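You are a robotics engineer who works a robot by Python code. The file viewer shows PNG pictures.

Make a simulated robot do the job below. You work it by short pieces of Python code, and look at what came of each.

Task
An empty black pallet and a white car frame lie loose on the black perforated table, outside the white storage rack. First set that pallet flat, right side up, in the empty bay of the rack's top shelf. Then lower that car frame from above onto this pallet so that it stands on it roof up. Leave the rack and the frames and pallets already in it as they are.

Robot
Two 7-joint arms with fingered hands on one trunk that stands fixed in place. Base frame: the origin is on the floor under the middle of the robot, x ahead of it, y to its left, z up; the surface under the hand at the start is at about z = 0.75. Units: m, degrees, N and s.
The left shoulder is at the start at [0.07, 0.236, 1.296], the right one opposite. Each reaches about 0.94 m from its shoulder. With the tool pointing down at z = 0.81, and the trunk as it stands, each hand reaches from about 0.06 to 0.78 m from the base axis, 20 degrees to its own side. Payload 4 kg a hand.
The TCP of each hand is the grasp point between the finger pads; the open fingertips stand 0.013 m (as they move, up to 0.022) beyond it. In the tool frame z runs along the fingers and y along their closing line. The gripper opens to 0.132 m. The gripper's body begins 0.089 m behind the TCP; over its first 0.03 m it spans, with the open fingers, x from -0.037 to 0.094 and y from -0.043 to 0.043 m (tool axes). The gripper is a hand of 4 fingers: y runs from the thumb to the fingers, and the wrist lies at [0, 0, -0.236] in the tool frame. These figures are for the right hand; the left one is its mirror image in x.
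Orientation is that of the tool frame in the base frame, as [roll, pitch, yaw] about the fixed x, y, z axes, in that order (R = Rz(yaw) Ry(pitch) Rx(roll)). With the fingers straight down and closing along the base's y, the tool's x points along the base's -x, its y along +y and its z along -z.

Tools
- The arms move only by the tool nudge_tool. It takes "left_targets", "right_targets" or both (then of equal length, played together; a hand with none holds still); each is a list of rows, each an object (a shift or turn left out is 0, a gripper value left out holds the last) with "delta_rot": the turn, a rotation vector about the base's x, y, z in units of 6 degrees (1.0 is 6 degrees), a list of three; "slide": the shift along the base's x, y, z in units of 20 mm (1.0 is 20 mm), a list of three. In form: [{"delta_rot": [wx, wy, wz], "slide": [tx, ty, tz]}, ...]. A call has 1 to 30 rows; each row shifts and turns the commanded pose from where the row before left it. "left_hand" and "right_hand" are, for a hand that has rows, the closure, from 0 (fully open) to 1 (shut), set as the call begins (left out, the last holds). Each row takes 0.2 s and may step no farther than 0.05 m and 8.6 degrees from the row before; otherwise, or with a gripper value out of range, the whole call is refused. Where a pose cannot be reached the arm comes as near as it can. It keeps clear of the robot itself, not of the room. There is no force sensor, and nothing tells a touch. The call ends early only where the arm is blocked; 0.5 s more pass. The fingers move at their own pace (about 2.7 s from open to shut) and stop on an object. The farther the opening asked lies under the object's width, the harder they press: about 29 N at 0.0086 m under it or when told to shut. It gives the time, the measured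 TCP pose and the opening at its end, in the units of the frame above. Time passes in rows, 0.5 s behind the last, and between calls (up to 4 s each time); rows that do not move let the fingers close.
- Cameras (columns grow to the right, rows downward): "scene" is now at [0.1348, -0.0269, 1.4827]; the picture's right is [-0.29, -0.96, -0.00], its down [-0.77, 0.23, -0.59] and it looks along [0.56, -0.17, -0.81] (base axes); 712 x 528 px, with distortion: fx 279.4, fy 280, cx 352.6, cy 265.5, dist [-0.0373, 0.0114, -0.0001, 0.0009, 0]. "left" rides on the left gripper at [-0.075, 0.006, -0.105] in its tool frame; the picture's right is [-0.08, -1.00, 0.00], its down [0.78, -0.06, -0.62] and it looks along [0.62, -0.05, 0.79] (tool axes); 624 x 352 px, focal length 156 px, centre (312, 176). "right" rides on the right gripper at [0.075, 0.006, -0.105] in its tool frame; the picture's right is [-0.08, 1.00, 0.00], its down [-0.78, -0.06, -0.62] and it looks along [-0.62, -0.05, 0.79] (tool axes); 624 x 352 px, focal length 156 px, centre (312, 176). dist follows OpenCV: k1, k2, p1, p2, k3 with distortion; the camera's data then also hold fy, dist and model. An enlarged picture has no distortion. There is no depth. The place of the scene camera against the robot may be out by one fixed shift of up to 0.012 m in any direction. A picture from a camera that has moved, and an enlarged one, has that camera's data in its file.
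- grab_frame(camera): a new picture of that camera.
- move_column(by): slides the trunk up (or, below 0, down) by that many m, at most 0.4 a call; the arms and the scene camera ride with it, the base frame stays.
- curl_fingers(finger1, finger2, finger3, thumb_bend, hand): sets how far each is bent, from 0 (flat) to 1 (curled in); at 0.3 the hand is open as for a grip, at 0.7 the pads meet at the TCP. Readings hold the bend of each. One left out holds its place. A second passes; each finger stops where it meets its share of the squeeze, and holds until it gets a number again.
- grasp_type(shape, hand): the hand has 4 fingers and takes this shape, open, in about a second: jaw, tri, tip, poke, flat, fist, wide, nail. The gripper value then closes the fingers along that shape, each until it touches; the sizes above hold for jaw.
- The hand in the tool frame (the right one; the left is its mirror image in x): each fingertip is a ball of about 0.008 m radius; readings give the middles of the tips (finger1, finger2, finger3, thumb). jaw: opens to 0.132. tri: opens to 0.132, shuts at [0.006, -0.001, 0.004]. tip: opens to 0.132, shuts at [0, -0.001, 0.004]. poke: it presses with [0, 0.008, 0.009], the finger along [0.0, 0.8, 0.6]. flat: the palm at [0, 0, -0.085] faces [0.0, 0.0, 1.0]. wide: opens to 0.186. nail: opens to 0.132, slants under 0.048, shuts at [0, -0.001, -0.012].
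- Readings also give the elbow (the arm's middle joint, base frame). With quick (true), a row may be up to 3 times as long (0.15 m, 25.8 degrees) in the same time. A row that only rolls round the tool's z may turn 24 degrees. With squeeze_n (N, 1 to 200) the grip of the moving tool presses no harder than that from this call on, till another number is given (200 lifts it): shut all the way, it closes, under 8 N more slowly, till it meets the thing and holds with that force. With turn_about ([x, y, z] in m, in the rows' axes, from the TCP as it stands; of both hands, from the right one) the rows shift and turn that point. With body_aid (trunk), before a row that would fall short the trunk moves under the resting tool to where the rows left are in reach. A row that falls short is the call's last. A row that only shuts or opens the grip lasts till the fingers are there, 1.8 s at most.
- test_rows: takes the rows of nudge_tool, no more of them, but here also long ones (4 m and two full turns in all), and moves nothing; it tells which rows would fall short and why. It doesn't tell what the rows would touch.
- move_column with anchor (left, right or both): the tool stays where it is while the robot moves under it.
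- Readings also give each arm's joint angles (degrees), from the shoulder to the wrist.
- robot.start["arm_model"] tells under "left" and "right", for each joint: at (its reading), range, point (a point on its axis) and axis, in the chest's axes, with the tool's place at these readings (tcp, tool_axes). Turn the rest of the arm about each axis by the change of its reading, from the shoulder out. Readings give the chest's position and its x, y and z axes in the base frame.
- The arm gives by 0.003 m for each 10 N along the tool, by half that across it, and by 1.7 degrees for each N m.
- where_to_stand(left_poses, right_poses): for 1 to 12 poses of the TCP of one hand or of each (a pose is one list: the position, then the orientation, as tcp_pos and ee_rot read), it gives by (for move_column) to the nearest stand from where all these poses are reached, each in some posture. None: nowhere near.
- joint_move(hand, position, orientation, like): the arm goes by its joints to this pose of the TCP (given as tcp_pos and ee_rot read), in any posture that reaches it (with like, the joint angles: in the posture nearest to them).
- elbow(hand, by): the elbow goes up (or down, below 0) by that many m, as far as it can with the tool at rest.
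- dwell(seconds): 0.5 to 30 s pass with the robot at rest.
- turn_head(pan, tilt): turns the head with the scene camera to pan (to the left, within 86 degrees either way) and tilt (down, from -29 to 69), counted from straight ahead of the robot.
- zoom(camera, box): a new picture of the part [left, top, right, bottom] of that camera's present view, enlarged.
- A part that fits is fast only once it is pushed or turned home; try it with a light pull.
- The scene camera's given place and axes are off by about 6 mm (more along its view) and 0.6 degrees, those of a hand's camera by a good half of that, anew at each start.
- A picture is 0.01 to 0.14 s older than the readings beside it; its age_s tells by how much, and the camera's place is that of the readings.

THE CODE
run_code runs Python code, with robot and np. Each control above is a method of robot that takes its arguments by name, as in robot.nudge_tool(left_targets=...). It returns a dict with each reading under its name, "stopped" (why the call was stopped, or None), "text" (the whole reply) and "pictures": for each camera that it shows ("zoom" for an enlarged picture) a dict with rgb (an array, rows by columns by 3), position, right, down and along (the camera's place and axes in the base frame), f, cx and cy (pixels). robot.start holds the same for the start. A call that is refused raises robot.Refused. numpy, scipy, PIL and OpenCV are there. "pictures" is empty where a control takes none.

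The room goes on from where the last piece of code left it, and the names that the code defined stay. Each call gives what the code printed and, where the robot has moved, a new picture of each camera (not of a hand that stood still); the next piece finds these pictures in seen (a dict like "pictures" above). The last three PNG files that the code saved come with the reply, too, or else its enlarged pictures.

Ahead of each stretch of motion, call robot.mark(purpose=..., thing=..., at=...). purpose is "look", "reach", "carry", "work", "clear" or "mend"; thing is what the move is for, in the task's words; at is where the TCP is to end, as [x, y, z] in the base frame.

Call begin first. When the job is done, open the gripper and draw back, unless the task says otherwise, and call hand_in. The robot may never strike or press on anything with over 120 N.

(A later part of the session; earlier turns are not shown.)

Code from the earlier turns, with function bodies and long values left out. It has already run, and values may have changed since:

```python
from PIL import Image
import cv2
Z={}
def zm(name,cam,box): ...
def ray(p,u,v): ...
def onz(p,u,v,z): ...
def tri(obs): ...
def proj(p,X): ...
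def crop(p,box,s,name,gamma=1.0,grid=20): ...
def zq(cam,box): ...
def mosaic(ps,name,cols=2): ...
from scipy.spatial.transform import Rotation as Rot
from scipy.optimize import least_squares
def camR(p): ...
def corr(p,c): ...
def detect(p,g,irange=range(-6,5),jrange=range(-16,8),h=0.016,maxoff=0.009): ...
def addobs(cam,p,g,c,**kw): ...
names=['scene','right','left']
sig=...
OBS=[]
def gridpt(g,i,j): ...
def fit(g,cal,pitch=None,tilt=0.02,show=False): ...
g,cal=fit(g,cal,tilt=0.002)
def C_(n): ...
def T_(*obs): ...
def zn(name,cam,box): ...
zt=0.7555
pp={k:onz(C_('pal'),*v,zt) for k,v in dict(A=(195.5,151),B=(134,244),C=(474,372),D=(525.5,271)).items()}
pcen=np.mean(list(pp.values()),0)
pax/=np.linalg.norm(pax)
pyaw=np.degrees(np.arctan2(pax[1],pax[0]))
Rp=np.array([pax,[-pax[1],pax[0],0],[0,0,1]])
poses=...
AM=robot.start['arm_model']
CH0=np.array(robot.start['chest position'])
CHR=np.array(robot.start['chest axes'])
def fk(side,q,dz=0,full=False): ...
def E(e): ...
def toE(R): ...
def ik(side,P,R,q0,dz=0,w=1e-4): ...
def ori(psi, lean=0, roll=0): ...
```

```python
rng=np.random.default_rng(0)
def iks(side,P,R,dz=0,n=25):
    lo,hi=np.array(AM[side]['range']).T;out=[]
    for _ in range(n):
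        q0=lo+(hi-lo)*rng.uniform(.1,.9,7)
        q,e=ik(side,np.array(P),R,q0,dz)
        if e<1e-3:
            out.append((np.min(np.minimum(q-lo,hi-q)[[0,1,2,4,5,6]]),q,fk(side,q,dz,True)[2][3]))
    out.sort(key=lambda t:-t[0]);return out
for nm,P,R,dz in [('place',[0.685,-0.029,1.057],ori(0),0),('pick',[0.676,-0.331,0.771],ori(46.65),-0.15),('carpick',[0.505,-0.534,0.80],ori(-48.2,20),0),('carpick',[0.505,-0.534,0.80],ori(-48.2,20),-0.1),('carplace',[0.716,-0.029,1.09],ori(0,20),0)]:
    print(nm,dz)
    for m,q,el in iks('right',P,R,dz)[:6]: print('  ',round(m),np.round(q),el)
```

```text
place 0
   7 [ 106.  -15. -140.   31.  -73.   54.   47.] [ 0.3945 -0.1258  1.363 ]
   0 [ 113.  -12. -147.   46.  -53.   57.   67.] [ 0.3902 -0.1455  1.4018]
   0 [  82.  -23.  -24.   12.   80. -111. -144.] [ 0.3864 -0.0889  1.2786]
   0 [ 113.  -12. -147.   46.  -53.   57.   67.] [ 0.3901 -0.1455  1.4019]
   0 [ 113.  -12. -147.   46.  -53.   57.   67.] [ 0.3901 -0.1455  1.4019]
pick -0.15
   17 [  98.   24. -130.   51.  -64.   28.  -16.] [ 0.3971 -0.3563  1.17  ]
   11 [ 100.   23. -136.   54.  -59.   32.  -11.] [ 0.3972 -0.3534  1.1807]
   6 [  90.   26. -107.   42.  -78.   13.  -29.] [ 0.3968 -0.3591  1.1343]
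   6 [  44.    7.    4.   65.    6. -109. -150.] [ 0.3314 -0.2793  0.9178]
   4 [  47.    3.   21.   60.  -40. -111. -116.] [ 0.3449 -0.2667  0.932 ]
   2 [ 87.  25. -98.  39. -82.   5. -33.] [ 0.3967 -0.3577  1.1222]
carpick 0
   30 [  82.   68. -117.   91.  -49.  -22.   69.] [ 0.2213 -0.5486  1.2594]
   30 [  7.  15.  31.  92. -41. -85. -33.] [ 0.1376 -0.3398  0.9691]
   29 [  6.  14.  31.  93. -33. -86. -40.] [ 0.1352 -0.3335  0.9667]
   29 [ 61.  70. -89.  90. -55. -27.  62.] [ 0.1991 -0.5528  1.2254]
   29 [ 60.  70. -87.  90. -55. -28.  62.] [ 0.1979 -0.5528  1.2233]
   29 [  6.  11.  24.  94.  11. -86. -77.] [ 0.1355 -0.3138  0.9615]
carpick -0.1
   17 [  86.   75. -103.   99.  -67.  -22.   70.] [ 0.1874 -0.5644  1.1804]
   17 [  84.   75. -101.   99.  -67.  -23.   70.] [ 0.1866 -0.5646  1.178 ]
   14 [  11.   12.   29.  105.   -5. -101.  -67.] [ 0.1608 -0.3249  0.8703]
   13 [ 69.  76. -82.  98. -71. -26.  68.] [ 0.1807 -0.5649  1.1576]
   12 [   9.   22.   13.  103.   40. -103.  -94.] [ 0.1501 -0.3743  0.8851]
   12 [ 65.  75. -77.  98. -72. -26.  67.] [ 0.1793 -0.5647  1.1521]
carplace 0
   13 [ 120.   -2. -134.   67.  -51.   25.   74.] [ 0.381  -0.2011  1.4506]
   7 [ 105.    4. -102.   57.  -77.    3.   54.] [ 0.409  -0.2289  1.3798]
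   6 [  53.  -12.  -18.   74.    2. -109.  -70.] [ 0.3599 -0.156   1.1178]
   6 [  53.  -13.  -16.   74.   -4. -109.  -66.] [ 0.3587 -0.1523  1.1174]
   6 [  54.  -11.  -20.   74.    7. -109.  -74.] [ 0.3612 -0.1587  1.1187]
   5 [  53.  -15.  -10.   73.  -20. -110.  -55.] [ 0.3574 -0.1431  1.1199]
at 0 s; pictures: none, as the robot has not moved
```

```python
def ikm(side,P,R,q0,dz=0):
    # IK that keeps away from limits
    lo,hi=np.array(AM[side]['range']).T;mid=(lo+hi)/2;half=(hi-lo)/2
    def f(q):
        p,r=fk(side,q,dz)
        m=np.minimum(q-lo,hi-q)
        return np.r_[(p-P),0.3*Rot.from_matrix(r@R.T).as_rotvec(),2e-3*np.exp(-m/15)]
    s=least_squares(f,np.clip(q0,lo+1e-3,hi-1e-3),bounds=(lo,hi),max_nfev=200)
    return s.x,np.linalg.norm(s.fun[:6]),np.min(np.minimum(s.x-lo,hi-s.x)[[0,1,2,4,5,6]])
qs=np.array([106,-15,-140,31,-73,54,47.])
for dz in [-0.05,0,0.05,0.1]:
    for x in [0.675,0.685]:
        for z in [1.057,1.10]:
            q,e,m=ikm('right',np.array([x,-0.029,z]),ori(0),qs,dz);print(dz,x,z,np.round(q),round(e,4),round(m,1))
qp,e,m=ikm('right',np.array([0.66,-0.347,0.96]),ori(46.65),np.array([98,24,-130,51,-64,28,-16.]),0);print(np.round(qp),e,m)
q0=np.array(robot.start['right_joint angles'])
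for t in np.linspace(0,1,11):
    P,R,pts=fk('right',q0+(qp-q0)*t,0,True);print(round(t,1),P,np.round(R[:,2],2),pts[3])
def rows_to(P0,R0,P1,R1,n=None,step=0.04,astep=7.5,smooth=True):
    d=np.array(P1)-np.array(P0);w=np.degrees(Rot.from_matrix(R1@R0.T).as_rotvec())
    if n is None: n=int(max(1,np.ceil(max(np.linalg.norm(d)/step,np.linalg.norm(w)/astep)*(1.25 if smooth else 1))))
    if smooth and n>=4:
        wt=np.minimum(1,np.minimum(np.arange(n)+1,n-np.arange(n))/min(3,n/2.5));wt=wt/wt.sum()
    else: wt=np.ones(n)/n
    return [{'slide':list(map(float,d*a/0.02)),'delta_rot':list(map(float,w*a/6))} for a in wt]
L0=np.array(robot.start['left_tcp_pos']);LR0=E(robot.start['left_ee_rot'])
for P,psi in [([0.66,0.15,1.15],90),([0.62,0.15,1.15],110),([0.66,0.15,1.15],70)]:
    print(P,psi,robot.test_rows(left_targets=rows_to(L0,LR0,P,ori(psi)))['text'])
```

```text
-0.05 0.675 1.057 [ 115.  -13. -141.   42.  -68.   58.   55.] 0.0001 5.9
-0.05 0.675 1.1 [ 119.  -15. -147.   40.  -67.   66.   54.] 0.0008 0.0
-0.05 0.685 1.057 [ 114.  -15. -147.   38.  -64.   63.   56.] 0.0003 0.1
-0.05 0.685 1.1 [ 118.  -15. -147.   38.  -68.   66.   53.] 0.0068 0.0
0 0.675 1.057 [ 110.  -11. -136.   43.  -68.   49.   55.] 0.0001 10.9
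0 0.675 1.1 [ 114.  -12. -140.   42.  -68.   56.   55.] 0.0001 6.7
0 0.685 1.057 [ 109.  -13. -141.   37.  -67.   54.   54.] 0.0002 5.8
0 0.685 1.1 [ 113.  -15. -146.   38.  -65.   62.   56.] 0.0003 1.0
0.05 0.675 1.057 [ 104.  -10. -133.   42.  -67.   43.   55.] 0.0001 13.2
0.05 0.675 1.1 [ 109.  -10. -136.   43.  -68.   48.   55.] 0.0001 11.4
0.05 0.685 1.057 [ 103.  -13. -138.   36.  -67.   48.   53.] 0.0001 9.0
0.05 0.685 1.1 [ 108.  -13. -141.   37.  -67.   53.   54.] 0.0001 6.4
0.1 0.675 1.057 [  98.  -10. -132.   39.  -66.   38.   54.] 0.0001 12.8
0.1 0.675 1.1 [ 104.  -10. -133.   42.  -67.   42.   55.] 0.0001 13.3
0.1 0.685 1.057 [  97.  -13. -138.   32.  -65.   44.   53.] 0.0001 9.2
0.1 0.685 1.1 [ 102.  -13. -138.   35.  -66.   47.   53.] 0.0001 9.2
[ 103.   29. -128.   59.  -68.   26.  -16.] 8.675726600600307e-06 16.199431558448893
0.0 [ 0.4876 -0.4516  1.2111] [ 0. -0. -1.] [ 0.1846 -0.4484  1.5474]
0.1 [ 0.4525 -0.5461  1.2003] [ 0.12  0.1  -0.99] [ 0.1246 -0.5026  1.5137]
0.2 [ 0.4168 -0.6017  1.1484] [ 0.2   0.22 -0.96] [ 0.0832 -0.5444  1.4579]
0.3 [ 0.3991 -0.6123  1.0711] [ 0.24  0.35 -0.91] [ 0.0678 -0.5718  1.39  ]
0.4 [ 0.4056 -0.5813  0.99  ] [ 0.23  0.47 -0.85] [ 0.0811 -0.5837  1.3221]
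0.5 [ 0.4313 -0.5209  0.9231] [ 0.18  0.57 -0.8 ] [ 0.1199 -0.5802  1.2663]
0.6 [ 0.4665 -0.4489  0.8796] [ 0.08  0.61 -0.78] [ 0.1771 -0.5622  1.2319]
0.7 [ 0.5047 -0.3843  0.8602] [-0.02  0.59 -0.81] [ 0.2422 -0.5314  1.2243]
0.8 [ 0.5466 -0.3425  0.8635] [-0.1   0.47 -0.88] [ 0.3042 -0.4901  1.2442]
0.9 [ 0.5976 -0.3309  0.893 ] [-0.1   0.27 -0.96] [ 0.353  -0.4407  1.2878]
1.0 [ 0.66  -0.347  0.96 ] [ 0. -0. -1.] [ 0.3813 -0.3856  1.3483]
[0.66, 0.15, 1.15] 90 every row is in reach
left fingertips at the last pose, as now bent (base frame): [[0.584, 0.174, 1.144], [0.584, 0.151, 1.144], [0.584, 0.128, 1.144], [0.734, 0.151, 1.145]]
[0.62, 0.15, 1.15] 110 every row is in reach
left fingertips at the last pose, as now bent (base frame): [[0.54, 0.147, 1.145], [0.548, 0.126, 1.145], [0.556, 0.104, 1.145], [0.689, 0.177, 1.146]]
[0.66, 0.15, 1.15] 70 every row is in reach
left fingertips at the last pose, as now bent (base frame): [[0.596, 0.198, 1.144], [0.588, 0.176, 1.144], [0.581, 0.155, 1.144], [0.729, 0.125, 1.145]]
at 0 s; pictures: scene
```

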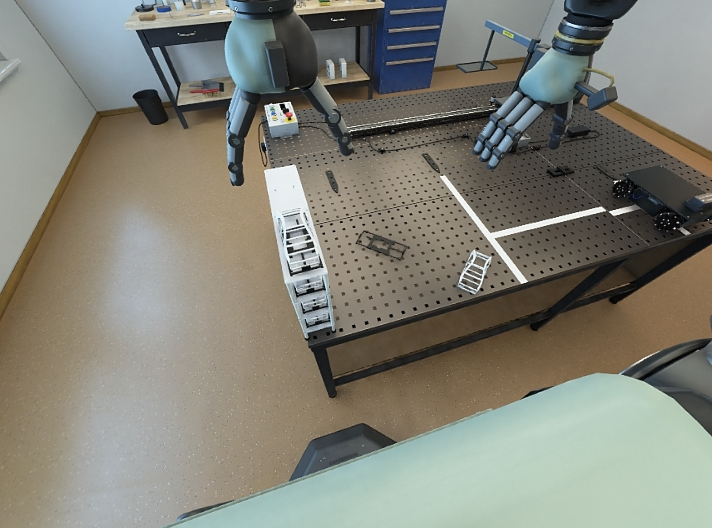

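```python
def show(r,side='right'):
    print('stopped',r['stopped'],'t',r['time_s'])
    for k in ['tcp_pos','ee_rot','width','bend','fingertips','joint angles','elbow']: print(' ',k,r[side+'_'+k])
    print('  chest',r['chest position'],r['chest axes'])
Lp=[0.67,0.15,1.10]
rows=rows_to(L0,LR0,Lp,ori(103))
t=robot.test_rows(left_targets=rows);print(t['text'])
if 'every row is in reach' in t['text']:
    robot.mark(purpose='clear',thing='storage rack',at=Lp)
    r=robot.nudge_tool(left_targets=rows);show(r,'left')
    gp=pcen-0.047*pax
    tgt=[float(gp[0]-0.008),float(gp[1]-0.008),0.98]
    qp,e,m=ikm('right',np.array(tgt),ori(pyaw),qp,0);print(qp,m)
    robot.mark(purpose='reach',thing='empty black pallet',at=tgt)
    try:
        r=robot.joint_move(hand='right',position=tgt,orientation=list(map(float,toE(ori(pyaw)))),like=list(map(float,qp)));show(r)
    except robot.Refused as ex: print('refused',ex)
```

```text
every row is in reach
left fingertips at the last pose, as now bent (base frame): [[0.59, 0.156, 1.094], [0.595, 0.134, 1.094], [0.601, 0.111, 1.094], [0.742, 0.168, 1.096]]
stopped None t 4.8
  tcp_pos [0.6689, 0.1508, 1.0995]
  ee_rot [180.0, 0.3, -77.1]
  width 0.1317
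  bend [0.3, 0.3, 0.3, 0.3]
  fingertips [[-0.0223, 0.0741, 0.0048], [-0.0003, 0.0746, 0.0053], [0.024, 0.0743, 0.0049], [0.0006, -0.0761, 0.0048]]
  joint angles [115.8, 9.0, -126.5, 58.0, -76.8, 38.1, -32.0]
  elbow [0.3905, 0.2647, 1.4283]
  chest [0.0049, -0.0018, 1.2961] [[1.0, 0.0, -0.0038], [0.0, 1.0, 0.0011], [0.0038, -0.0011, 1.0]]
[ 105.2718   28.0027 -129.718    57.9494  -68.7979   28.2843  -16.1067] 15.202078812046082
stopped None t 10.9
  tcp_pos [0.6651, -0.3431, 0.9804]
  ee_rot [180.0, 0.3, -133.2]
  width 0.1319
  bend [0.3, 0.3, 0.3, 0.3]
  fingertips [[0.024, 0.0738, 0.0049], [-0.0001, 0.0746, 0.005], [-0.0224, 0.0737, 0.0049], [0.0003, -0.0754, 0.0045]]
  joint angles [104.5, 30.1, -125.6, 59.5, -71.0, 24.8, -17.0]
  elbow [0.3795, -0.388, 1.3561]
  chest [0.0061, -0.002, 1.2975] [[1.0, 0.0, -0.0046], [0.0, 1.0, 0.0008], [0.0046, -0.0008, 1.0]]
at 11 s; pictures: scene, right, left
```

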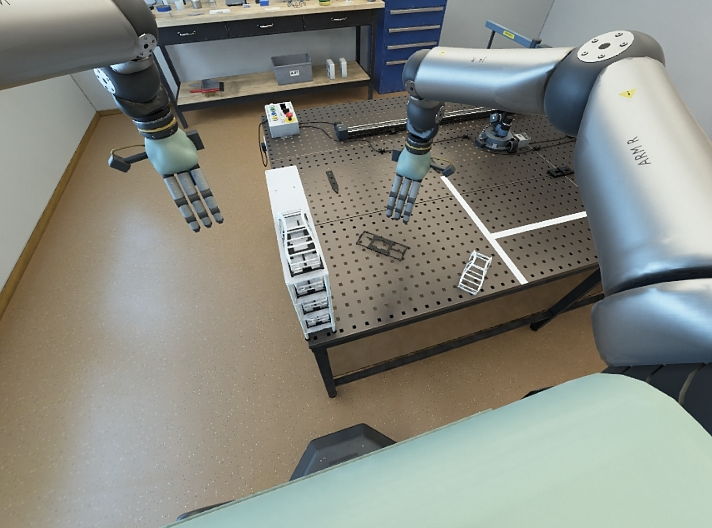

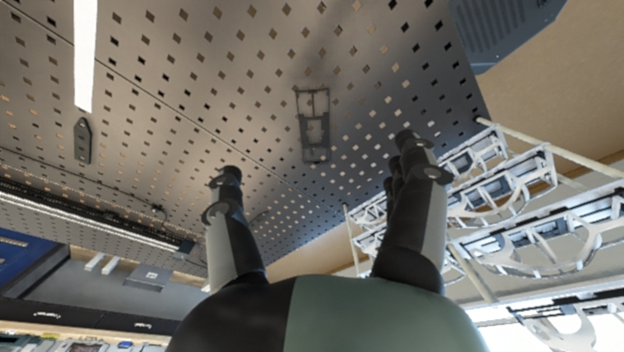

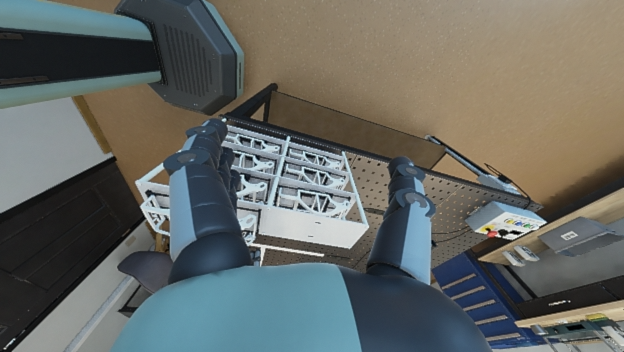

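```python
OB=[(cam,cam+'0',p,ij,uv) for cam,p,ij,uv in OBS]
PE={}
psig=np.array([.0004]*3+[.0015]*3)
def cc_(p,cam,pid): return corr(p,cal[cam]+PE.get(pid,np.zeros(6)))
def addv(cam,pid,boxes,maxoff=0.006,**kw):
    ps=[]
    for b in boxes:
        p=zq(cam,b);ps.append(p)
        d=detect(cc_(p,cam,pid),g,maxoff=maxoff,**kw)
        print(pid,len(d),d[:,4:6].mean(0)*1e3 if len(d) else '',d[:,4:6].std(0)*1e3 if len(d) else '')
        if len(d): OB.append((cam,pid,p,d[:,:2],d[:,2:4]))
    return ps
EXTRA=[]  # functions of (g,cal,PE) -> residuals
def fit2(show=False):
    global g,cal,PE
    pids=sorted(set(o[1] for o in OB));n=8
    def un(x):
        return x[:n],{k:x[n+6*i:n+6+6*i] for i,k in enumerate(names)},{k:x[n+18+6*i:n+24+6*i] for i,k in enumerate(pids)}
    def f(x):
        gg,cc,pe=un(x);r=[]
        for cam,pid,p,ij,uv in OB:
            r.append(((proj(corr(p,cc[cam]+pe[pid]),gridpt(gg,ij[:,0],ij[:,1]))-uv)/0.7).ravel())
        for k in names: r.append(cc[k]/sig[k])
        for k in pids: r.append(pe[k]/psig)
        r.append(gg[6:8]/0.002)
        for e in EXTRA: r.append(e(gg,cc,pe))
        return np.concatenate(r)
    x0=np.concatenate([g]+[cal[k] for k in names]+[PE.get(k,np.zeros(6)) for k in pids])
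    s=least_squares(f,x0,x_scale=0.001,loss='soft_l1',f_scale=2)
    Cv=np.linalg.inv(s.jac.T@s.jac);sd=np.sqrt(np.diag(Cv))
    g,cal,PE=un(s.x)
    print('rms',round(np.sqrt(np.mean(s.fun**2))*.7,3),'g',g[:3],'pitch',g[4:6]*1e3,'rot',np.degrees(g[[6,7,3]]),'sd',sd[:n]*1e3)
    for i,k in enumerate(names): print(k,cal[k][:3]*1e3,np.degrees(cal[k][3:]),'sd',np.round(sd[n+6*i:n+3+6*i]*1e3,1))
    if show:
        for k in pids: print(' ',k,np.round(PE[k][:3]*1e3,2),np.round(np.degrees(PE[k][3:]),2))
ps=addv('right','right1',[[230,60,430,173],[100,40,300,153],[290,0,490,113],[230,130,400,226]])
fit2(True)
p=zq('right',[235,80,395,170]);Z['r1_pal']=p
crop(p,(200,0,420,352),3,'a',0.6)
```

```text
right1 29 [-2.3255  0.651 ] [0.3314 0.6034]
right1 24 [-2.6342  1.5519] [0.2425 0.2547]
right1 13 [-1.8282  0.9409] [0.1354 0.4854]
right1 28 [-2.7052 -0.0254] [0.2828 0.6321]
rms 0.188 g [ 0.7056 -0.3119  0.7459] pitch [36.8412 37.4589] rot [-0.033   0.0086  0.1199] sd [1.56   1.6012 3.0552 3.9717 0.1085 0.1083 1.5699 1.5049]
scene [ 2.0304 -1.8882  2.4577] [ 0.049  -0.1196 -0.0697] sd [1.9 2.1 2.4]
right [-2.9303 -2.8065 -4.0384] [ 0.0847  0.144  -0.2996] sd [1.5 1.9 2.3]
left [-1.1016  1.2444  1.7626] [ 0.1161 -0.1526  0.2328] sd [1.2 1.9 2.4]
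  left0 [-0.02  0.02  0.02] [ 0.01 -0.01  0.01]
  right0 [ 0.07 -0.07 -0.  ] [ 0.06 -0.01 -0.01]
  right1 [-0.12  0.03 -0.03] [-0.05  0.02 -0.  ]
  scene0 [ 0.01 -0.    0.  ] [ 0. -0. -0.]
at 11 s; pictures: a.png
```

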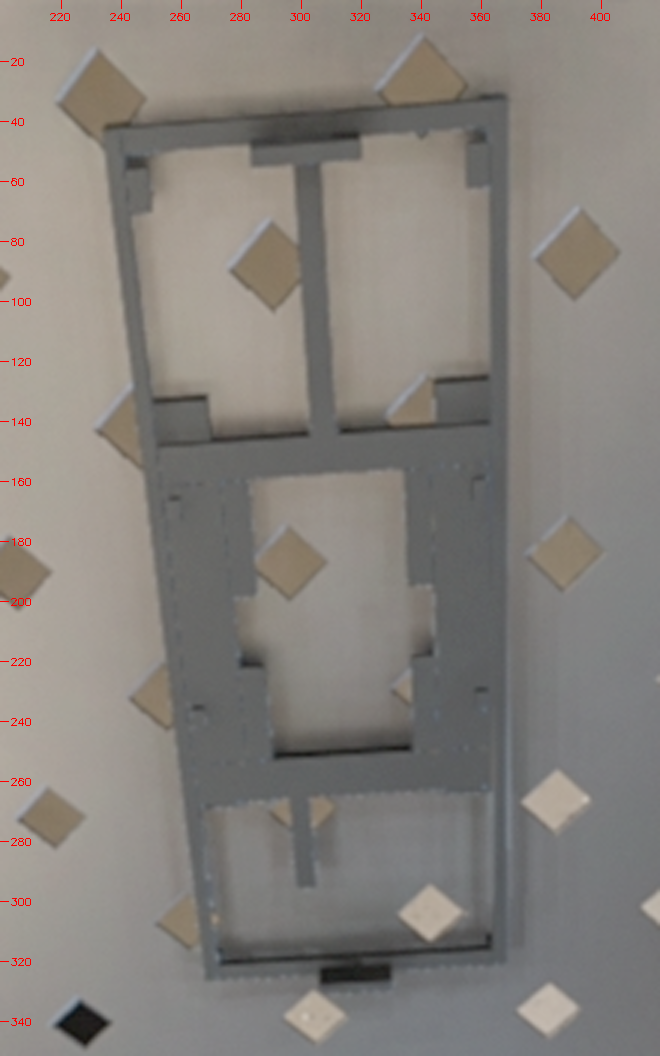

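```python
def pal_meas():
    zt=g[2]+0.0066
    Pp=corr(Z['pal'],cal['scene']+PE['scene0'])
    pp={k:onz(Pp,*v,zt) for k,v in dict(A=(195.5,151),B=(134,244),C=(474,372),D=(525.5,271)).items()}
    c=np.mean(list(pp.values()),0);a=(pp['A']+pp['B']-pp['C']-pp['D']);a/=np.linalg.norm(a)
    return c,a,np.degrees(np.arctan2(a[1],a[0]))
pcen,pax,pyaw=pal_meas();print(pcen,pyaw)
Q=cc_(Z['r1_pal'],'right','right1')
cs=np.array([onz(Q,*uv,g[2]+0.0066) for uv in [(268.5,326),(368.5,320.5),(368.5,32.5),(235,43)]]);print(cs,cs.mean(0))
a=cs[0]+cs[1]-cs[2]-cs[3];print(np.degrees(np.arctan2(a[1],a[0])))
gp=pcen-0.047*pax
hov=[float(gp[0]),float(gp[1]),0.80]
robot.mark(purpose='reach',thing='empty black pallet',at=hov)
r=robot.move_column(by=-0.14);show(r)
def cur(r,side='right'): return np.array(r[side+'_tcp_pos']),E(r[side+'_ee_rot'])
P0,R0=cur(r)
rows=rows_to(P0,R0,hov,ori(pyaw),n=5)
t=robot.test_rows(right_targets=rows);print(t['text'])
if 'every row is in reach' in t['text']:
    r=robot.nudge_tool(right_targets=rows,right_hand=0.36);show(r)
```

```text
[ 0.7038 -0.3017  0.7525] 46.67941803141328
[[ 0.7845 -0.2641  0.7525]
 [ 0.7373 -0.2191  0.7525]
 [ 0.6234 -0.3393  0.7525]
 [ 0.6705 -0.3838  0.7525]] [ 0.7039 -0.3016  0.7525]
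46.473999762877376
stopped None t 13.3
  tcp_pos [0.6644, -0.3423, 0.841]
  ee_rot [180.0, 0.3, -133.2]
  width 0.1319
  bend [0.3, 0.3, 0.3, 0.3]
  fingertips [[0.024, 0.0738, 0.0049], [-0.0001, 0.0746, 0.005], [-0.0224, 0.0737, 0.0049], [0.0003, -0.0754, 0.0045]]
  joint angles [105.3, 29.9, -127.0, 59.8, -70.3, 25.9, -16.4]
  elbow [0.3776, -0.3871, 1.2198]
  chest [0.0047, -0.0022, 1.1554] [[1.0, 0.0, -0.0043], [0.0, 1.0, 0.0008], [0.0043, -0.0008, 1.0]]
every row is in reach
right fingertips at the last pose, as now bent (base frame): [[0.603, -0.302, 0.794], [0.618, -0.285, 0.794], [0.634, -0.268, 0.794], [0.727, -0.388, 0.795]]
stopped None t 14.7
  tcp_pos [0.6731, -0.3358, 0.7994]
  ee_rot [-180.0, -0.2, -133.2]
  width 0.0881
  bend [0.45, 0.45, 0.45, 0.42]
  fingertips [[0.0235, 0.0499, 0.0048], [0.0004, 0.0504, 0.0046], [-0.0235, 0.05, 0.0056], [-0.0002, -0.0552, 0.0043]]
  joint angles [100.1, 26.9, -127.4, 54.9, -67.3, 25.5, -16.4]
  elbow [0.39, -0.3705, 1.1906]
  chest [0.0063, -0.0006, 1.1559] [[1.0, 0.0, -0.0048], [0.0, 1.0, 0.0006], [0.0048, -0.0006, 1.0]]
at 15 s; pictures: scene, right, left
```

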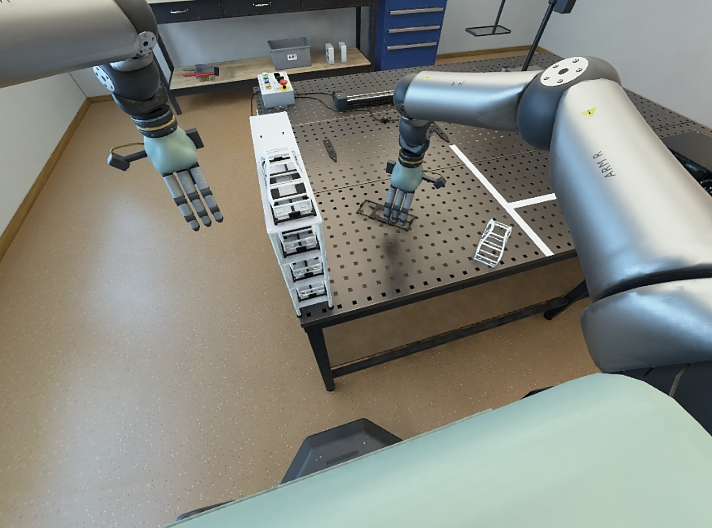

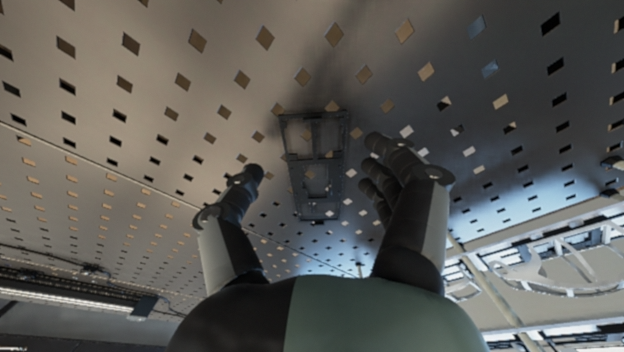

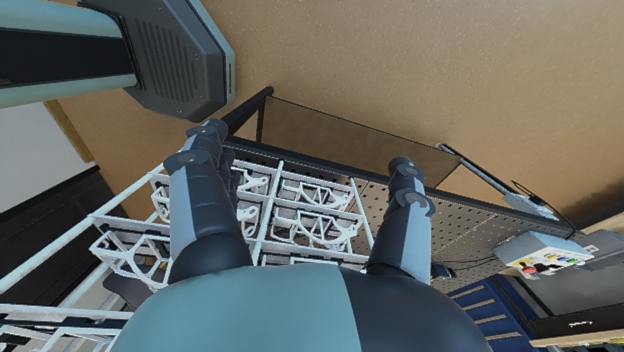

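```python
r=robot.grab_frame(camera='right');print(r['text'])
ps=addv('right','right2',[[200,0,440,135],[40,30,280,165],[340,0,580,135],[60,130,220,220]])
ps=addv('scene','scene2',[[325,215,465,320],[420,170,560,275],[310,120,410,195]])
fit2(True)
Z['s2_f']=zq('scene',[355,165,445,232]);Z['r2_f']=zq('right',[225,105,425,218])
Z['r2_t']=zq('right',[200,145,304,204]);Z['r2_i']=zq('right',[335,120,455,215])
def overlay(p,pts,name,s=2,gamma=0.6,rad=None,box=None):
    im=(255*(p['rgb']/255.)**gamma).astype(np.uint8);im=np.ascontiguousarray(cv2.resize(im,None,fx=s,fy=s,interpolation=cv2.INTER_CUBIC))
    for X in pts:
        if rad:
            d=X-p['position'];D=np.linalg.norm(d);d=d/D;a=np.cross(d,[0,0,1.]);a/=np.linalg.norm(a);b=np.cross(d,a)
            th=np.linspace(0,2*np.pi,40);Y=X+rad*(np.outer(np.cos(th),a)+np.outer(np.sin(th),b))
            uv=(proj(p,Y)+.5)*s-.5
            cv2.polylines(im,[np.round(uv*16).astype(np.int32)],True,(255,0,0),1,cv2.LINE_AA,4)
        uv=(proj(p,X)[0]+.5)*s-.5;cv2.circle(im,tuple(np.round(uv*16).astype(int).tolist()),24,(0,255,0),-1,cv2.LINE_AA,4)
    if box: im=im[box[1]*s:box[3]*s,box[0]*s:box[2]*s]
    Image.fromarray(im).save(name+'.png');return im
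P0,R0=cur(r);tips=np.array(r['right_fingertips'])@R0.T+P0;print(tips)
overlay(cc_(Z['s2_f'],'scene','scene2'),tips,'a',rad=0.008)
overlay(corr(Z['r2_t'],cal['right']),tips,'b',rad=0.008,gamma=0.5)
overlay(corr(Z['r2_i'],cal['right']),tips,'c',rad=0.008,gamma=0.5)
```

```text
taken
right2 2 [1.7192 0.5532] [0.0422 0.0423]
right2 10 [1.8266 0.2738] [0.1968 0.2207]
right2 4 [1.1382 0.9873] [0.1115 0.2103]
right2 5 [2.1996 0.4578] [0.1575 0.0995]
scene2 41 [ 0.098  -0.1248] [0.0648 0.1134]
scene2 75 [ 0.1408 -0.3252] [0.1029 0.2218]
scene2 1 [-0.0829 -0.0175] [0. 0.]
rms 0.192 g [ 0.7059 -0.3108  0.7463] pitch [36.8113 37.4352] rot [ 0.0037 -0.0425  0.1133] sd [1.2498 1.461  2.7539 3.9531 0.0593 0.0586 1.3182 1.2858]
scene [ 1.626  -1.6514  2.763 ] [ 0.0861 -0.1652 -0.0327] sd [1.7 2.  2.3]
right [-2.1039 -2.9721 -3.8743] [ 0.0363  0.1496 -0.2891] sd [1.2 1.9 2.3]
left [-1.5911  1.2304  1.7352] [ 0.158  -0.1793  0.2205] sd [1.1 1.9 2.3]
  left0 [-0.03  0.02  0.02] [ 0.01 -0.01  0.01]
  right0 [ 0.07 -0.09  0.05] [0.07 0.01 0.01]
  right1 [-0.22  0.46  0.08] [-0.11 -0.01 -0.02]
  right2 [ 0.1  -0.4  -0.17] [ 0.03  0.01 -0.  ]
  scene0 [-0.07 -0.01 -0.  ] [-0.    0.01 -0.  ]
  scene2 [0.08 0.   0.01] [ 0.   -0.01  0.  ]
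Traceback (most recent call last):
  File "code20", line 19, in <module>
    P0,R0=cur(r);tips=np.array(r['right_fingertips'])@R0.T+P0;print(tips)
          ~~~^^^
  File "code19", line 16, in cur
    def cur(r,side='right'): return np.array(r[side+'_tcp_pos']),E(r[side+'_ee_rot'])
                                             ~^^^^^^^^^^^^^^^^^
KeyError: 'right_tcp_pos'
at 15 s; pictures: 089_zoom.png, 090_zoom.png, 091_zoom.png
```

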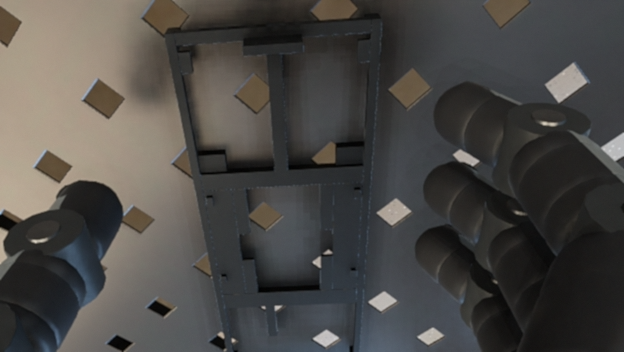

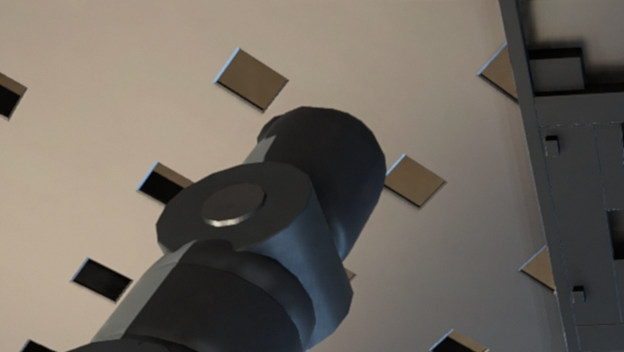

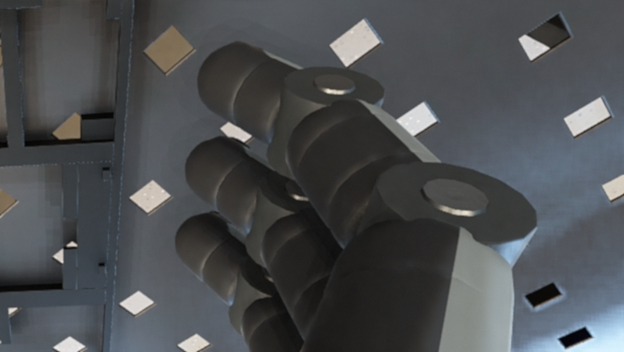

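```python
CT={}
for s in ['right','left']:
    p=robot.start['pictures'][s];Pt,Rt=cur(robot.start,s)
    CT[s]=(Rt.T@(p['position']-Pt),Rt.T@camR(p));print(CT[s])
def toolpose(p,s='right'):
    Rt=camR(p)@CT[s][1].T;return np.array(p['position'])-Rt@CT[s][0],Rt
P0,R0=toolpose(Z['r2_t']);print(P0,toE(R0))
ft=np.array([[0.0235, 0.0499, 0.0048], [0.0004, 0.0504, 0.0046], [-0.0235, 0.05, 0.0056], [-0.0002, -0.0552, 0.0043]])
tips=ft@R0.T+P0;print(tips)
overlay(cc_(Z['s2_f'],'scene','scene2'),tips,'a',rad=0.008)
overlay(corr(Z['r2_t'],cal['right']),tips,'b',rad=0.008,gamma=0.5)
overlay(corr(Z['r2_i'],cal['right']),tips,'c',rad=0.008,gamma=0.5)
```

```text
(array([ 0.0744,  0.0083, -0.1046]), array([[-0.0767, -0.7853, -0.6143],
       [ 0.9971, -0.0605, -0.0472],
       [-0.0001, -0.6161,  0.7877]]))
(array([-0.0734,  0.0051, -0.1037]), array([[-0.0771,  0.7844,  0.6155],
       [-0.997 , -0.0596, -0.0489],
       [-0.0017, -0.6174,  0.7867]]))
[ 0.6747 -0.3366  0.7989] [-179.9717   -0.2196 -133.3473]
[[ 0.6223 -0.3194  0.7942]
 [ 0.6378 -0.3023  0.7943]
 [ 0.6545 -0.2852  0.7932]
 [ 0.715  -0.3743  0.7947]]
at 15 s; pictures: a.png, b.png, c.png
```

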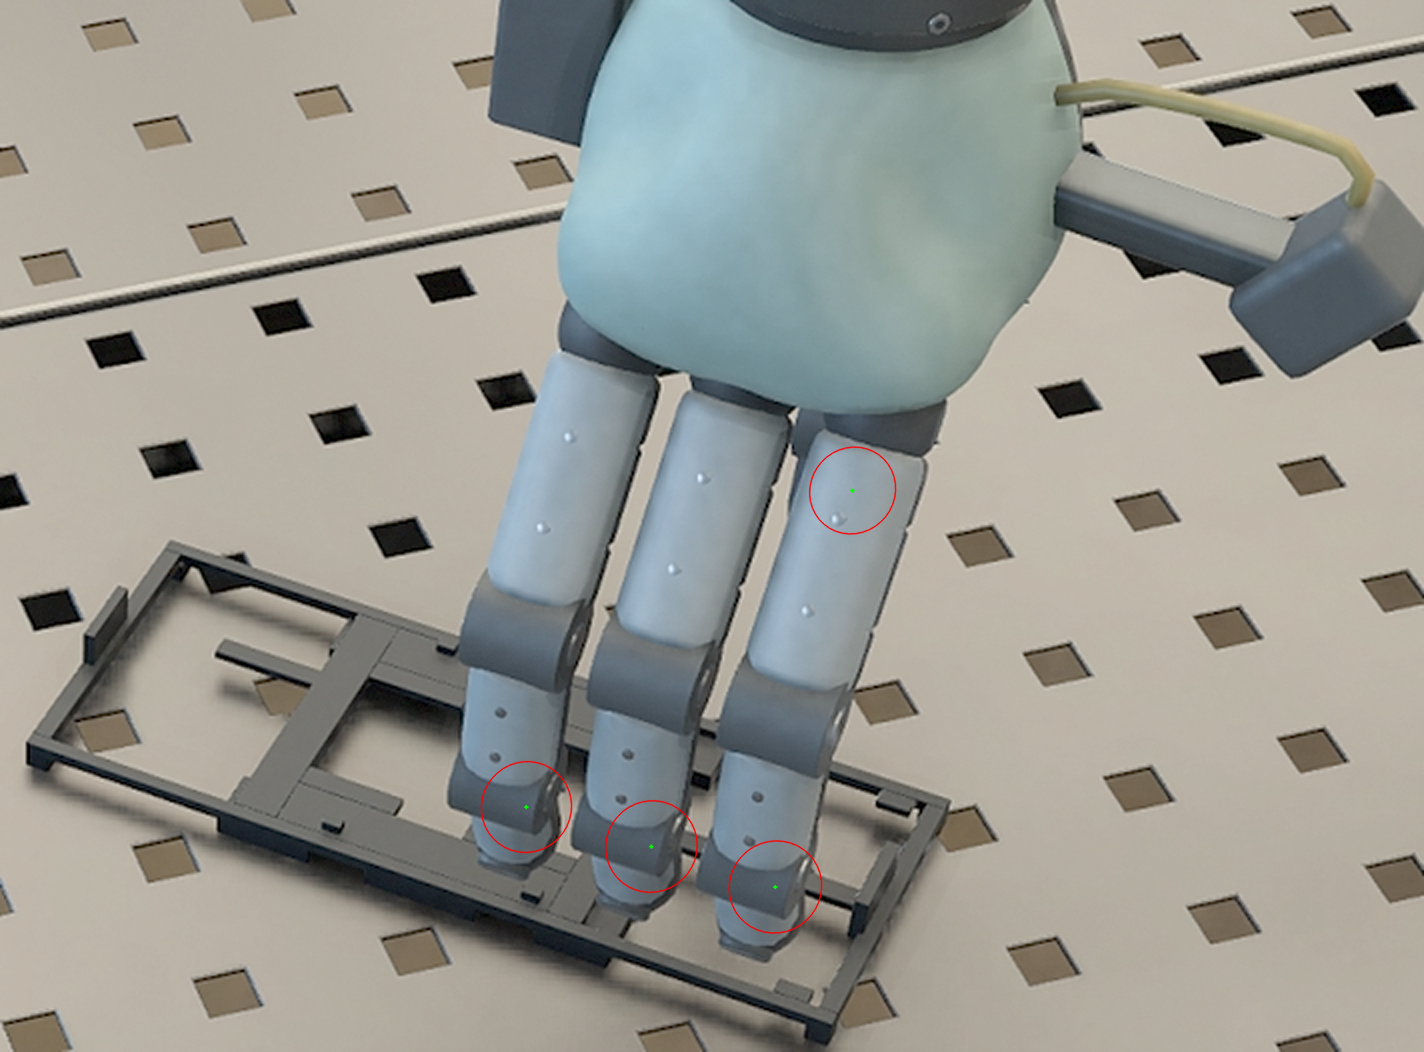

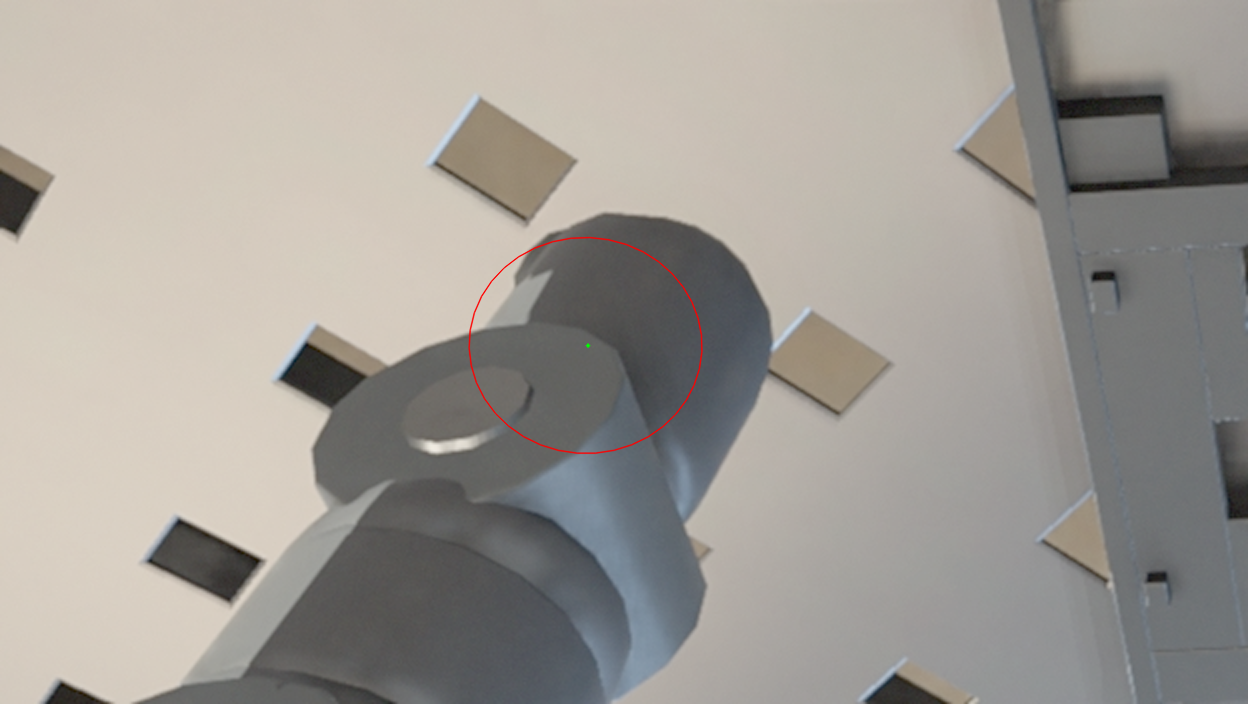

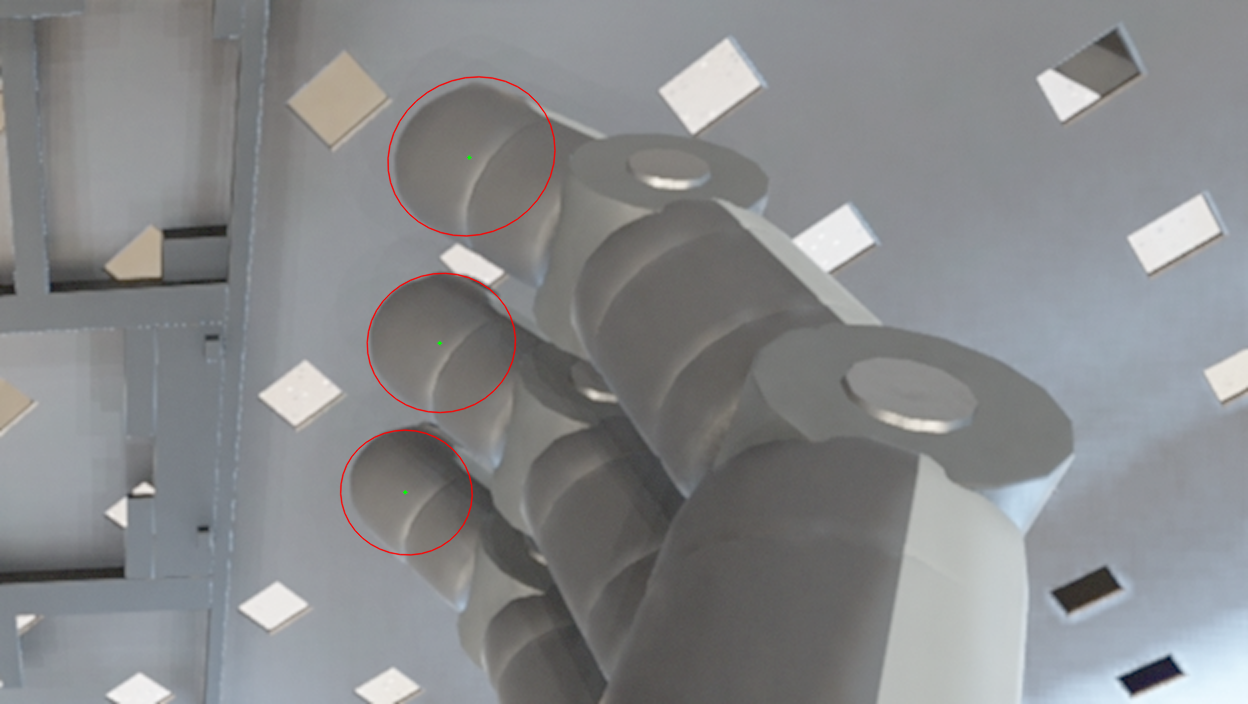

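```python
S=cc_(Z['s2_f'],'scene','scene2');Hc=cc_(Z['r2_i'],'right','right2')
tt=[]
for a,b in [((760,911),(472,158)),((638,869),(440,343)),((515,827),(411,490))]:
    X,e=tri([(S,a[0]/2-.25,a[1]/2-.25),(Hc,b[0]/2-.25,b[1]/2-.25)]);tt.append(X);print(X,e,'over table',X[2]-g[2])
print(np.array(tt)-tips[:3])
for nm,Pt,e in [('r1_pal',[0.6651,-0.3431,0.9804],[180,0.3,-133.2]),('r2_t',[0.6731,-0.3358,0.7994],[-180,-0.2,-133.2])]:
    print(E(e).T@(Z[nm]['position']-Pt))
print(fk('right',[100.1, 26.9, -127.4, 54.9, -67.3, 25.5, -16.4],-0.1391)[0])
pcen,pax,pyaw=pal_meas();print(pcen,pyaw)
Rp=np.array([pax,[-pax[1],pax[0],0],[0,0,1]])
print((np.array(tt)-pcen)@Rp.T*1e3)
Q=cc_(Z['r2_f'],'right','right2')
for a,b in [((13.5,372),None)]: pass
print('C',tri([(S,828/2,1021/2),(Q,382,17)]),'D',tri([(S,950/2,802/2),(Q,165.5,33)]))
crop(Z['r2_f'],(150,0,400,352),3,'a',0.45)
```

```text
[ 0.6217 -0.3168  0.7898] [0.0003, 0.0003] over table 0.04346184060086844
[ 0.6376 -0.2999  0.7903] [0.0006, 0.0006] over table 0.04397480876547655
[ 0.6538 -0.2829  0.7902] [0.0005, 0.0005] over table 0.043871988153545205
[[-0.0006  0.0026 -0.0044]
 [-0.0002  0.0024 -0.004 ]
 [-0.0007  0.0023 -0.003 ]]
[ 0.0749  0.0068 -0.1042]
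[ 0.0738  0.0068 -0.1041]
[ 0.669  -0.3368  0.8031]
[ 0.7041 -0.3007  0.7529] 46.623386257981075
[[-68.3087  48.8181  36.8618]
 [-45.0928  48.9666  37.3748]
 [-21.5941  48.8595  37.272 ]]
C (array([ 0.6236, -0.3377,  0.7526]), [0.0004, 0.0004]) D (array([ 0.6709, -0.3829,  0.7521]), [0.0002, 0.0002])
at 15 s; pictures: a.png
```

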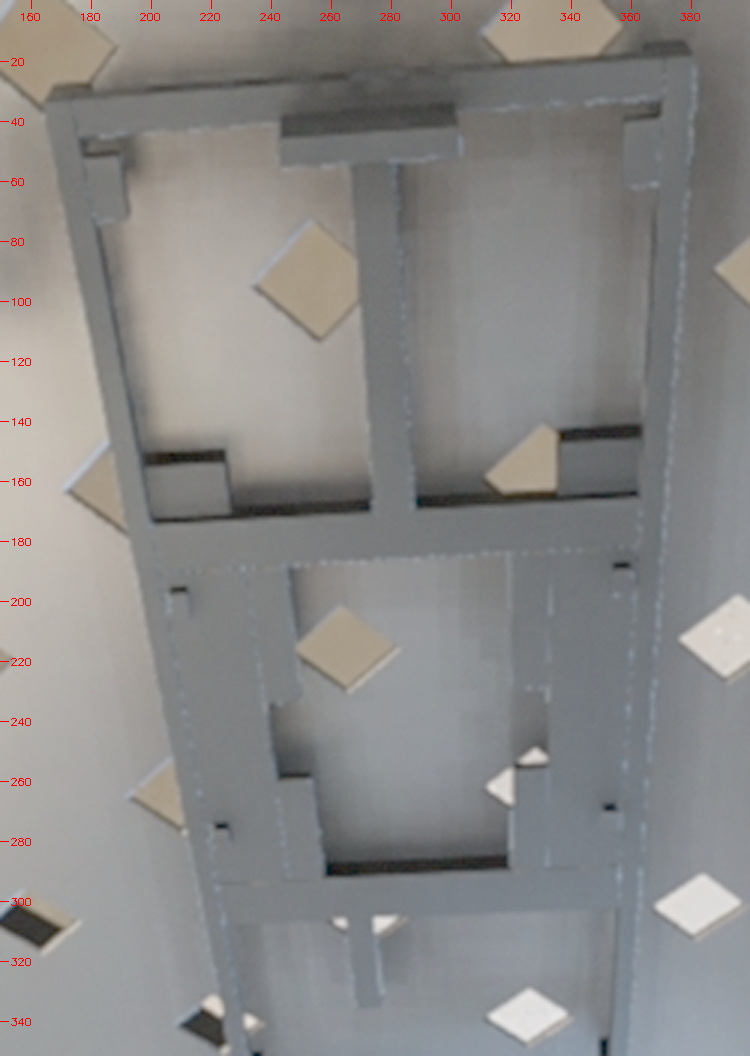

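```python
tipobs=[((760,911),(472,158)),((638,869),(440,343)),((515,827),(411,490))]
tips_true=ft[:3]@E([-180,-0.2,-133.3]).T+np.array([0.6735,-0.336,0.7992])
def ex_tip(gg,cc,pe):
    S=corr(Z['s2_f'],cc['scene']+pe['scene2']);Hc=corr(Z['r2_i'],cc['right']+pe['right2'])
    X=np.array([tri([(S,a[0]/2-.25,a[1]/2-.25),(Hc,b[0]/2-.25,b[1]/2-.25)])[0] for a,b in tipobs])
    return (X-tips_true).mean(0)/0.0008
EXTRA.append(ex_tip);fit2()
pcen,pax,pyaw=pal_meas();print(pcen,pyaw)
def go(d,w=(0,0,0),n=4,**kw):
    d=np.array(d,float);w=np.array(w,float)
    wt={1:[1],2:[.6,.4],3:[.45,.35,.2],4:[.35,.3,.22,.13]}.get(n,None)
    if wt is None:
        wt=np.minimum(1,np.minimum(np.arange(n)+1,n-np.arange(n))/3);wt=wt/wt.sum()
    rows=[{'slide':list(map(float,d*a/0.02)),'delta_rot':list(map(float,w*a/6))} for a in wt]
    r=robot.nudge_tool(right_targets=rows,**kw);show(r);return r
robot.mark(purpose='reach',thing='empty black pallet',at=[0.6725,-0.3362,0.7645])
r=go([-0.0008,-0.0002,-0.0348],(0,0,-0.1))
Z['s3_f']=zq('scene',[355,180,445,247]);Z['r3_f']=zq('right',[215,115,425,233])
crop(Z['s3_f'],(100,100,612,450),2,'a',0.6);crop(Z['r3_f'],(0,0,624,352),2,'b',0.45)
```

```text
rms 0.196 g [ 0.7053 -0.3124  0.7502] pitch [36.8057 37.4286] rot [-0.0347 -0.0591 -0.0587] sd [0.721  0.8335 0.8056 3.3542 0.053  0.0526 1.2034 1.1807]
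scene [ 1.1373 -3.5871 -0.0275] [ 0.1138 -0.041   0.0867] sd [1.6 1.3 1.3]
right [-2.3592 -1.7384 -7.7348] [ 0.0322  0.0172 -0.1789] sd [0.8 0.9 0.9]
left [-0.8642  3.3956 -0.932 ] [ 0.1708 -0.2478  0.375 ] sd [0.9 1.3 1.4]
[ 0.7035 -0.3023  0.7568] 46.464667863665554
stopped None t 16.0
  tcp_pos [0.6703, -0.3373, 0.764]
  ee_rot [180.0, -0.3, -133.8]
  width 0.0829
  bend [0.45, 0.45, 0.45, 0.45]
  fingertips [[0.0235, 0.0499, 0.0048], [0.0004, 0.0504, 0.0046], [-0.0235, 0.05, 0.0056], [0.0001, -0.0524, 0.0042]]
  joint angles [95.2, 26.5, -124.4, 51.7, -66.6, 22.9, -17.6]
  elbow [0.3925, -0.3669, 1.1671]
  chest [0.0063, -0.0008, 1.1557] [[1.0, 0.0, -0.0048], [0.0, 1.0, 0.0008], [0.0048, -0.0008, 1.0]]
at 16 s; pictures: scene, right, a.png, b.png
```

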